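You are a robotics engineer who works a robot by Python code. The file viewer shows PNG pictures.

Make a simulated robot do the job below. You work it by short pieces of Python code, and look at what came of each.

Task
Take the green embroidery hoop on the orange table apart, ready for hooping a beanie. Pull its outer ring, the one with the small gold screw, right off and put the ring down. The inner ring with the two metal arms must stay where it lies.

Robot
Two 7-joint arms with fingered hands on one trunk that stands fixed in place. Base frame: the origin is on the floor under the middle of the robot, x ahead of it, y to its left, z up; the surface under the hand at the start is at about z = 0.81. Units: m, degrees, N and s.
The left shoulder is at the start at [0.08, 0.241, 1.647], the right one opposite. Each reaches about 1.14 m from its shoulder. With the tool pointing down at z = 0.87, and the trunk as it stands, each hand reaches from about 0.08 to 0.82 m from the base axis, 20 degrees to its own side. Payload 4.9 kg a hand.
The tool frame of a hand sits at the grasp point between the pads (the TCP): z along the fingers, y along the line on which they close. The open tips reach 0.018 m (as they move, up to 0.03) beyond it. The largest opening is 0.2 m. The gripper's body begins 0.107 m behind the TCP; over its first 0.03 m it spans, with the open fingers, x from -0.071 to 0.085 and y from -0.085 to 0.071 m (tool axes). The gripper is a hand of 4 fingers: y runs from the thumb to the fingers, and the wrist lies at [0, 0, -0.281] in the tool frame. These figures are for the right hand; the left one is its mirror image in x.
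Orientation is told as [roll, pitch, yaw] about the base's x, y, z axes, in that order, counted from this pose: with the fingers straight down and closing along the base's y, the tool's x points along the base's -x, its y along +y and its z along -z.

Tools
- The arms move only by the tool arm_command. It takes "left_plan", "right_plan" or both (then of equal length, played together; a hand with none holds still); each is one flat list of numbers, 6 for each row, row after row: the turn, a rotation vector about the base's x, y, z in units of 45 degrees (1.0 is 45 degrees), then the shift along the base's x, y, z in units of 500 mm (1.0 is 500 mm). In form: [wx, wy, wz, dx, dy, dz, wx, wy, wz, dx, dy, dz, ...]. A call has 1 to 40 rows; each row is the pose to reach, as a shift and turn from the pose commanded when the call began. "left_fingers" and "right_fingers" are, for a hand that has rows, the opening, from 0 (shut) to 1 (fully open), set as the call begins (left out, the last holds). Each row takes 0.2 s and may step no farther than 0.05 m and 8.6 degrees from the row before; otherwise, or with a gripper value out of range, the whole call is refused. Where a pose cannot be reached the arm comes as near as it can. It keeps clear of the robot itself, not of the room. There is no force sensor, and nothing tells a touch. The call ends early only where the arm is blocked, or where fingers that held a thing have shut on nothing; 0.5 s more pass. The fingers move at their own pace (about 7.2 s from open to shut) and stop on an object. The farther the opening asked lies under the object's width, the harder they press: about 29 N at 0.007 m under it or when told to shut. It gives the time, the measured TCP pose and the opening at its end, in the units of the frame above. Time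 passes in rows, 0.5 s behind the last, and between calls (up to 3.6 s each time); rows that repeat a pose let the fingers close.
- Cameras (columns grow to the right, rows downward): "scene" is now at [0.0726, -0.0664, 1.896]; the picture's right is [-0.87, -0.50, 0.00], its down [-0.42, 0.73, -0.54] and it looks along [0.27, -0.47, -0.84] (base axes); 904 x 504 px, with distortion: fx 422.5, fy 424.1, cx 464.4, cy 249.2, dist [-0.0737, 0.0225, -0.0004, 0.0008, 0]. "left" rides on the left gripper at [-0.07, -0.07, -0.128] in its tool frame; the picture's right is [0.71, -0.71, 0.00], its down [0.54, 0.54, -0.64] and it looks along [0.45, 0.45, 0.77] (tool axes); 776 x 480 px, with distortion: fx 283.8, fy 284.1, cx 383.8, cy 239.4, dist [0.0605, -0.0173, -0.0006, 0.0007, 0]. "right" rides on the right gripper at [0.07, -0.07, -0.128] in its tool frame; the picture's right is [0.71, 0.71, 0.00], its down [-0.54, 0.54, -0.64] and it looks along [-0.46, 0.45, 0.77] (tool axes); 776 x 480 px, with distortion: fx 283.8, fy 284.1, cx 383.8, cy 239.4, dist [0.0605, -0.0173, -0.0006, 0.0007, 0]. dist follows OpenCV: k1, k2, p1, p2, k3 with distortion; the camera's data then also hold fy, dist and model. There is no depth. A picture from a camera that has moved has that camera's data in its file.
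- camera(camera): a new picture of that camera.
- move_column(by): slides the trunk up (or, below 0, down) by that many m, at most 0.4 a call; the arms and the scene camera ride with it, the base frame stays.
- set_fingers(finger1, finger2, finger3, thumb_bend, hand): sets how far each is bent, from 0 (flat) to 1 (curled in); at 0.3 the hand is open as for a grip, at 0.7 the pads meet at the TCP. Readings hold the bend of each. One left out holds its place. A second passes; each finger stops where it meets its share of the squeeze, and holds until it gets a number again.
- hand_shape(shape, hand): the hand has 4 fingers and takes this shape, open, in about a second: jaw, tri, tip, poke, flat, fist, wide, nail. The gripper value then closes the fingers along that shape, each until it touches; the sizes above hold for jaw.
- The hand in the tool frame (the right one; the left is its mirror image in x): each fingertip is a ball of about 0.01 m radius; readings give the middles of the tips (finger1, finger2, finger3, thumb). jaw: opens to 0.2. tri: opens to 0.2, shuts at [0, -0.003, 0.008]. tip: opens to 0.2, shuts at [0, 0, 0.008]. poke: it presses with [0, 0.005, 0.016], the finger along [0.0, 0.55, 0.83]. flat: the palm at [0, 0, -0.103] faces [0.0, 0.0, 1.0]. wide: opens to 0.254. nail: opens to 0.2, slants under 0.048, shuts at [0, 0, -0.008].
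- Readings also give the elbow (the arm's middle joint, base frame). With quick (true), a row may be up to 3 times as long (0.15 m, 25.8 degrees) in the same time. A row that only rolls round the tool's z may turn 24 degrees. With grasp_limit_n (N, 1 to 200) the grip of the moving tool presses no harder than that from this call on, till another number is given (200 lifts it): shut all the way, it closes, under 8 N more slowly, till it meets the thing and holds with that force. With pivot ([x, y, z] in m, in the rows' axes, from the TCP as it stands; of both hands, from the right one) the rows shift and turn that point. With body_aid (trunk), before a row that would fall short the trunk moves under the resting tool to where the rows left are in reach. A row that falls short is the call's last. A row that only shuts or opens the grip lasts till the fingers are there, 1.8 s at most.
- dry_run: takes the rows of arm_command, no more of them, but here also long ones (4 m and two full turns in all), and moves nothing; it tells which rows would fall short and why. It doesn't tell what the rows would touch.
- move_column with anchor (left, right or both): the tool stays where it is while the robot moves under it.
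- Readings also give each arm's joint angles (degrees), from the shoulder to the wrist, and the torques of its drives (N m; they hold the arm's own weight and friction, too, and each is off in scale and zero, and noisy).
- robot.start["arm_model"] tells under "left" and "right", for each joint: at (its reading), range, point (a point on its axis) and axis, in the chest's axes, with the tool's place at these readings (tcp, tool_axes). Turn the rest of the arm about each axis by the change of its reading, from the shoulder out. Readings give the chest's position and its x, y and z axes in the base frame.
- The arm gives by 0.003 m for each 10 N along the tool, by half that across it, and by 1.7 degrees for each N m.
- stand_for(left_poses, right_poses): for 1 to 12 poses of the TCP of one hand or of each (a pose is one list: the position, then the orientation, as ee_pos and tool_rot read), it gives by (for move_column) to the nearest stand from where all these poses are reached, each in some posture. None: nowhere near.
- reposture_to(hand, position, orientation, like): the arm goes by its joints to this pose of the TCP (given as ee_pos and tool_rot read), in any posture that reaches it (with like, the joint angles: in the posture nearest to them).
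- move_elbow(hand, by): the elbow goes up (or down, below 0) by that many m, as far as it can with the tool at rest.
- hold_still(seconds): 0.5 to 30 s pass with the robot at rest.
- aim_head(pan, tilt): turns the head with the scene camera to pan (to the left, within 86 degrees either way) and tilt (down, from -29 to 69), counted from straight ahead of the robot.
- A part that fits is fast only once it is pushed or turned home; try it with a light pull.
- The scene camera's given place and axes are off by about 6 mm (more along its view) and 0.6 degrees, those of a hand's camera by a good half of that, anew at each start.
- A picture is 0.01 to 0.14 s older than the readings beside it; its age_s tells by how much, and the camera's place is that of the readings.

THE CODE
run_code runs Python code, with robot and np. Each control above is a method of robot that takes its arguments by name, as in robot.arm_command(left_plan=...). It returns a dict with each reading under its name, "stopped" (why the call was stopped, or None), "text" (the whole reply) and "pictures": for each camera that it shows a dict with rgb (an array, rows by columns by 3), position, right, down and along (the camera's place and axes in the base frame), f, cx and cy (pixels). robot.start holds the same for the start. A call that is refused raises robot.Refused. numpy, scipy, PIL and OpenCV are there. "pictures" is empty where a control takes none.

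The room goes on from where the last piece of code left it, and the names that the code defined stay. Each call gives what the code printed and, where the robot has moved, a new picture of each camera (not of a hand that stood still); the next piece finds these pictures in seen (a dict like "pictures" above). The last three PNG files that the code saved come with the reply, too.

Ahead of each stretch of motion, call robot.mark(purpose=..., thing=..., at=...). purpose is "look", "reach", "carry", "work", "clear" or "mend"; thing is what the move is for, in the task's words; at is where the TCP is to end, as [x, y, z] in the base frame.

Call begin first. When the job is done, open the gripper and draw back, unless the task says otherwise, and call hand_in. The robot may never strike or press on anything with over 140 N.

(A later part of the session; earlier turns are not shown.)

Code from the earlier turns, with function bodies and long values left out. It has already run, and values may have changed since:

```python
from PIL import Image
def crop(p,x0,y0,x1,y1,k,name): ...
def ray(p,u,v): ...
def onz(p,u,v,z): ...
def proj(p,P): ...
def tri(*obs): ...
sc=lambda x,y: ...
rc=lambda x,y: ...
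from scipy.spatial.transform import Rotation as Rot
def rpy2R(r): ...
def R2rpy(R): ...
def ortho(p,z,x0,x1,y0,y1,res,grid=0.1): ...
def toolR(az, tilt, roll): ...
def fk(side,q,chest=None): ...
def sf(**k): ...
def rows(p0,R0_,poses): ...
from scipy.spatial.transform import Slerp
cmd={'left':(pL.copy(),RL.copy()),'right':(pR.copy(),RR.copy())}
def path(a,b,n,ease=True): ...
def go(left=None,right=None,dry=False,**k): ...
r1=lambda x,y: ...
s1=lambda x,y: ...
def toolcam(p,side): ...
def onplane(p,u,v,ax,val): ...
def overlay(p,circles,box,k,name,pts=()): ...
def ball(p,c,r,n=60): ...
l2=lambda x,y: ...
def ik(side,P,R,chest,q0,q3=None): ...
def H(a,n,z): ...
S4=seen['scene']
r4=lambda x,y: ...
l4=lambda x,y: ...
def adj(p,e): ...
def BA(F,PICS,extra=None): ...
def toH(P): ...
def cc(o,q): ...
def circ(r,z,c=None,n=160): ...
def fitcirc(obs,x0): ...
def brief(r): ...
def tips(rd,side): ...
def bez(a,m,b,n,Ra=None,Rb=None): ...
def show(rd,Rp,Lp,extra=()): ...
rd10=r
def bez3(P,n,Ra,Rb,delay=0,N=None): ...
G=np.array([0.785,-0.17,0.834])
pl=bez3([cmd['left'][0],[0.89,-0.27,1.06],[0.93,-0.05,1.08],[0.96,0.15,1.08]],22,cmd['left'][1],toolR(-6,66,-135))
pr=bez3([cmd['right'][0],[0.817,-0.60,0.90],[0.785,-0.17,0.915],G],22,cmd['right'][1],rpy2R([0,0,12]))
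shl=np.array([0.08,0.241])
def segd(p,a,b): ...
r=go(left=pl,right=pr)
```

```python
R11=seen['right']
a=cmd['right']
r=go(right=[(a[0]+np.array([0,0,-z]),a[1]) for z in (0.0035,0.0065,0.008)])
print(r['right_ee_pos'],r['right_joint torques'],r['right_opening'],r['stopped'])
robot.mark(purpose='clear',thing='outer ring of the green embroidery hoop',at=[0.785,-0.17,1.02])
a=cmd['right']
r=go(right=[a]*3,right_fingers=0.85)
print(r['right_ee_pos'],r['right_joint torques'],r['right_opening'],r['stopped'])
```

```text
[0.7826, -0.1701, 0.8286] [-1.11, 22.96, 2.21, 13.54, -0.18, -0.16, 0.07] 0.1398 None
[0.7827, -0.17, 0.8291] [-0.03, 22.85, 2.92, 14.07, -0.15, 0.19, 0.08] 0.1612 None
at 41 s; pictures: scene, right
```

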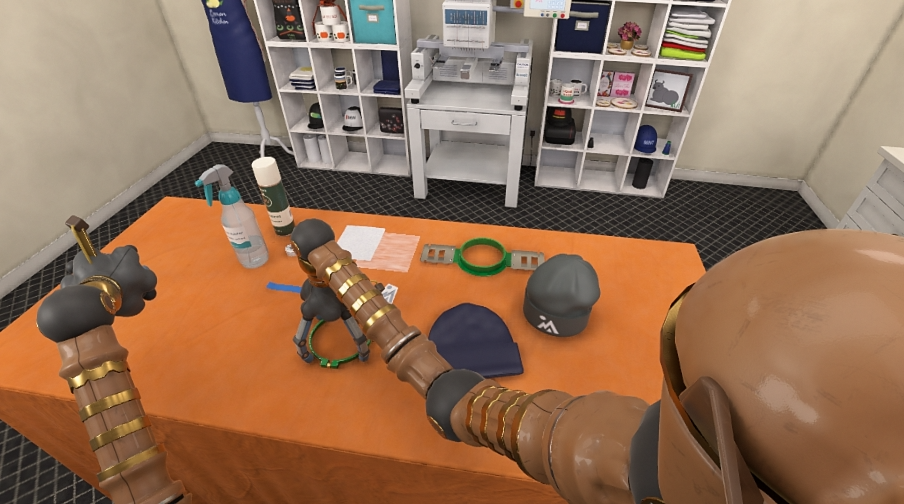

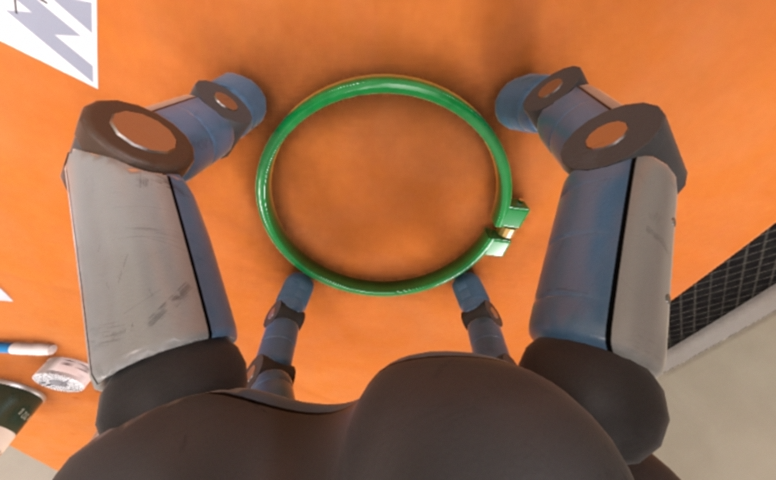

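```python
a=cmd['right'];pr=[]
for i in range(1,11):
    t=i/10;t=t*t*(3-2*t);u=max(0,(t-0.1)/0.9)
    pr.append((a[0]+np.array([0.03*u*u,-0.03*u*u,0.18*t]),Rot.from_euler('y',-28*u,degrees=True).as_matrix()@a[1]))
d=go(right=pr,dry=True);print(d)
if 'every row' in d:
    robot.mark(purpose='clear',thing='outer ring of the green embroidery hoop',at=[float(x) for x in pr[-1][0]])
    r=go(right=pr,right_fingers=1.0);brief(r)
```

```text
every row is in reach
right fingertips at the last pose, as now bent (base frame): [[0.731, -0.221, 0.955], [0.798, -0.103, 0.991], [0.903, -0.179, 1.047], [0.834, -0.295, 1.01]]
t: 43.8
left_ee_pos: [0.9574, 0.1506, 1.0815]
left_tool_rot: [-57.5, -40.7, 61.7]
left_opening: 0.1953
left_bend: [0.58, 0.56, 0.59, 0.77]
left_fingertips: [[-0.0315, 0.0052, 0.0183], [0.0005, 0.0369, 0.0189], [0.0233, 0.004, 0.0174], [-0.0003, 0.0284, -0.0106]]
left_joint angles: [-12.5, 31.5, 8.9, 96.3, -1.2, -61.3, 130.5]
left_joint torques: [0.43, 34.26, -0.81, 14.16, 0.23, 2.06, 0.03]
left_elbow: [0.3411, 0.1895, 0.9806]
right_ee_pos: [0.8138, -0.2011, 1.0073]
right_tool_rot: [-6.5, -27.3, 13.6]
right_opening: 0.1984
right_bend: [0.3, 0.3, 0.3, 0.3]
right_fingertips: [[0.1099, 0.0002, 0.0083], [-0.0006, 0.1108, 0.0082], [-0.1107, -0.0004, 0.0075], [-0.0005, -0.1108, 0.0079]]
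right_joint angles: [5.7, 33.9, -12.7, 102.7, 4.0, -107.6, -93.2]
right_joint torques: [-0.35, 21.91, 3.41, 14.1, -0.12, 1.65, 0.14]
right_elbow: [0.3623, -0.2587, 0.9947]
trunk travel left (down, up): [-0.36, 0.48]
chest position: [0.006, -0.0009, 1.3417]
at 44 s; pictures: scene, right
```

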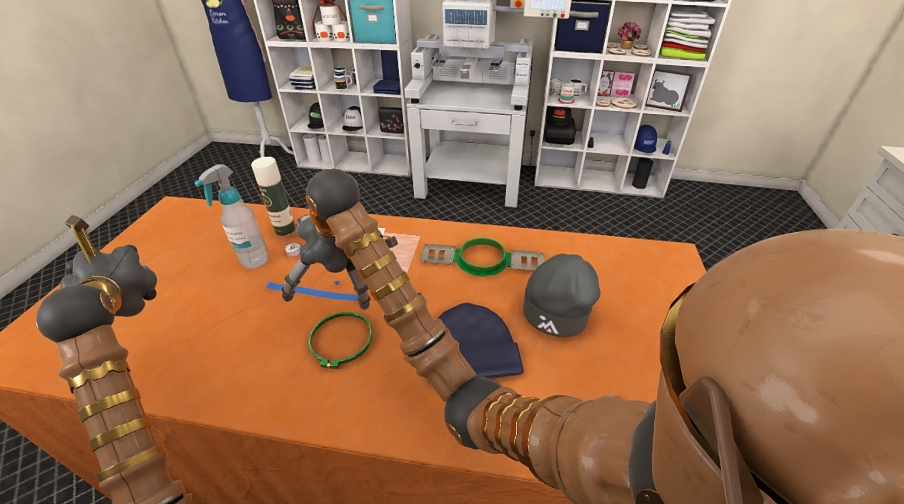

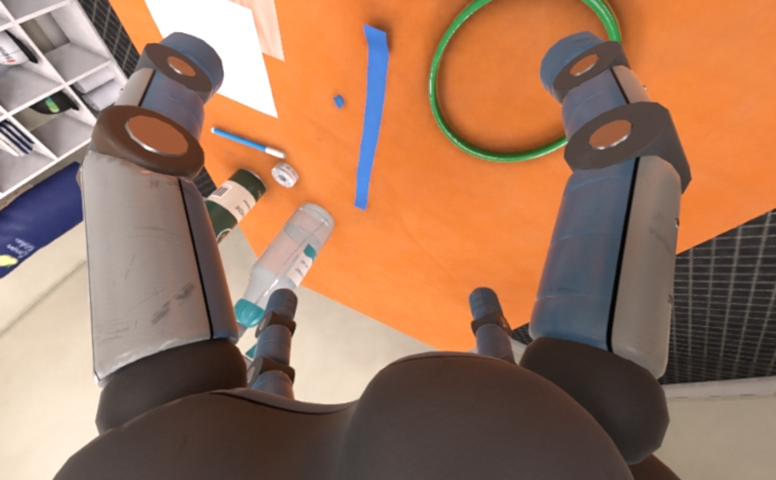

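```python
SF=seen['scene']
Image.fromarray(np.hstack([ortho(S4,0.812,0.42,1.1,-0.85,-0.05,0.001),ortho(SF,0.812,0.42,1.1,-0.85,-0.05,0.001)])).save('a.png')
crop(SF,290,220,610,385,4,'b.png')
```

```text
at 44 s; pictures: a.png, b.png
```

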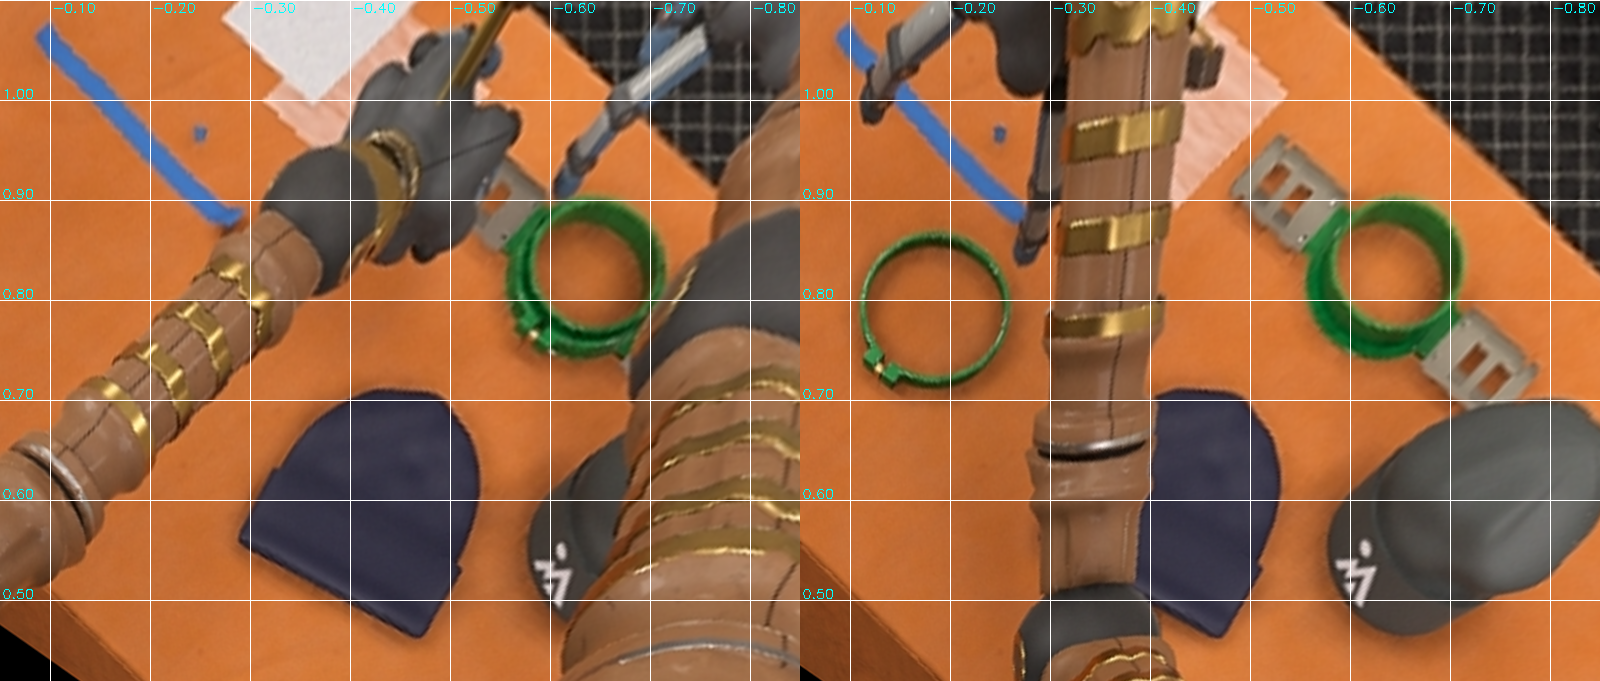

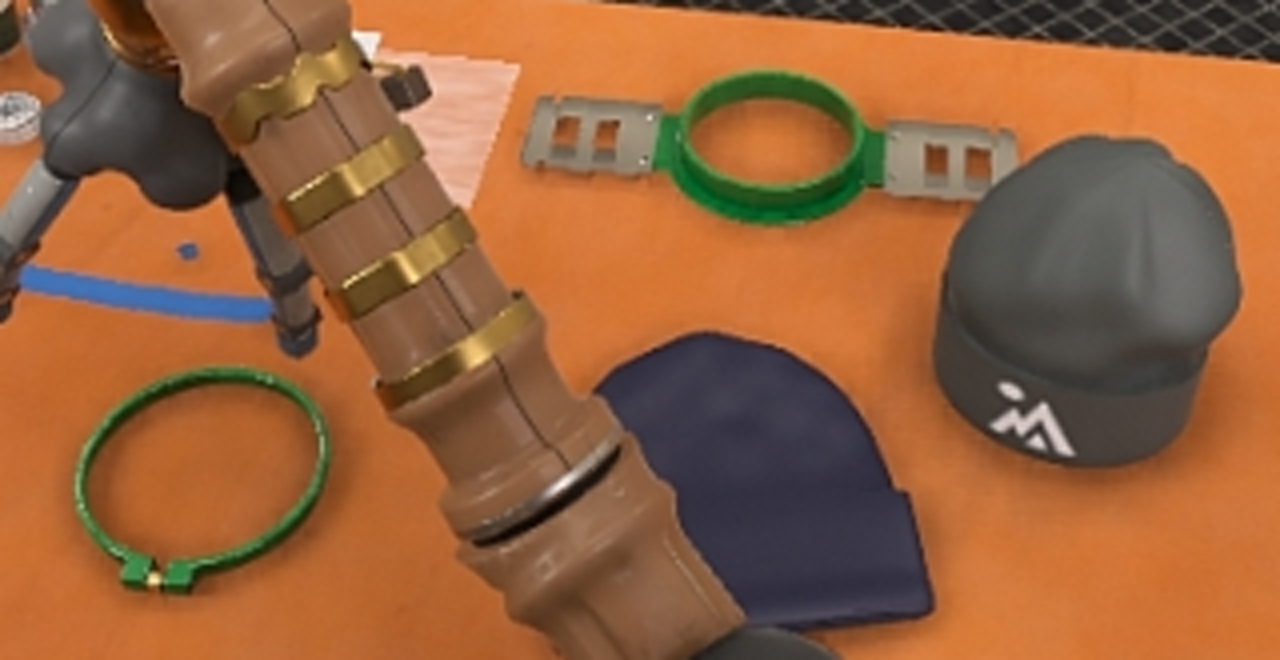

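Request:
hand_in()

```text
Handed in.
```

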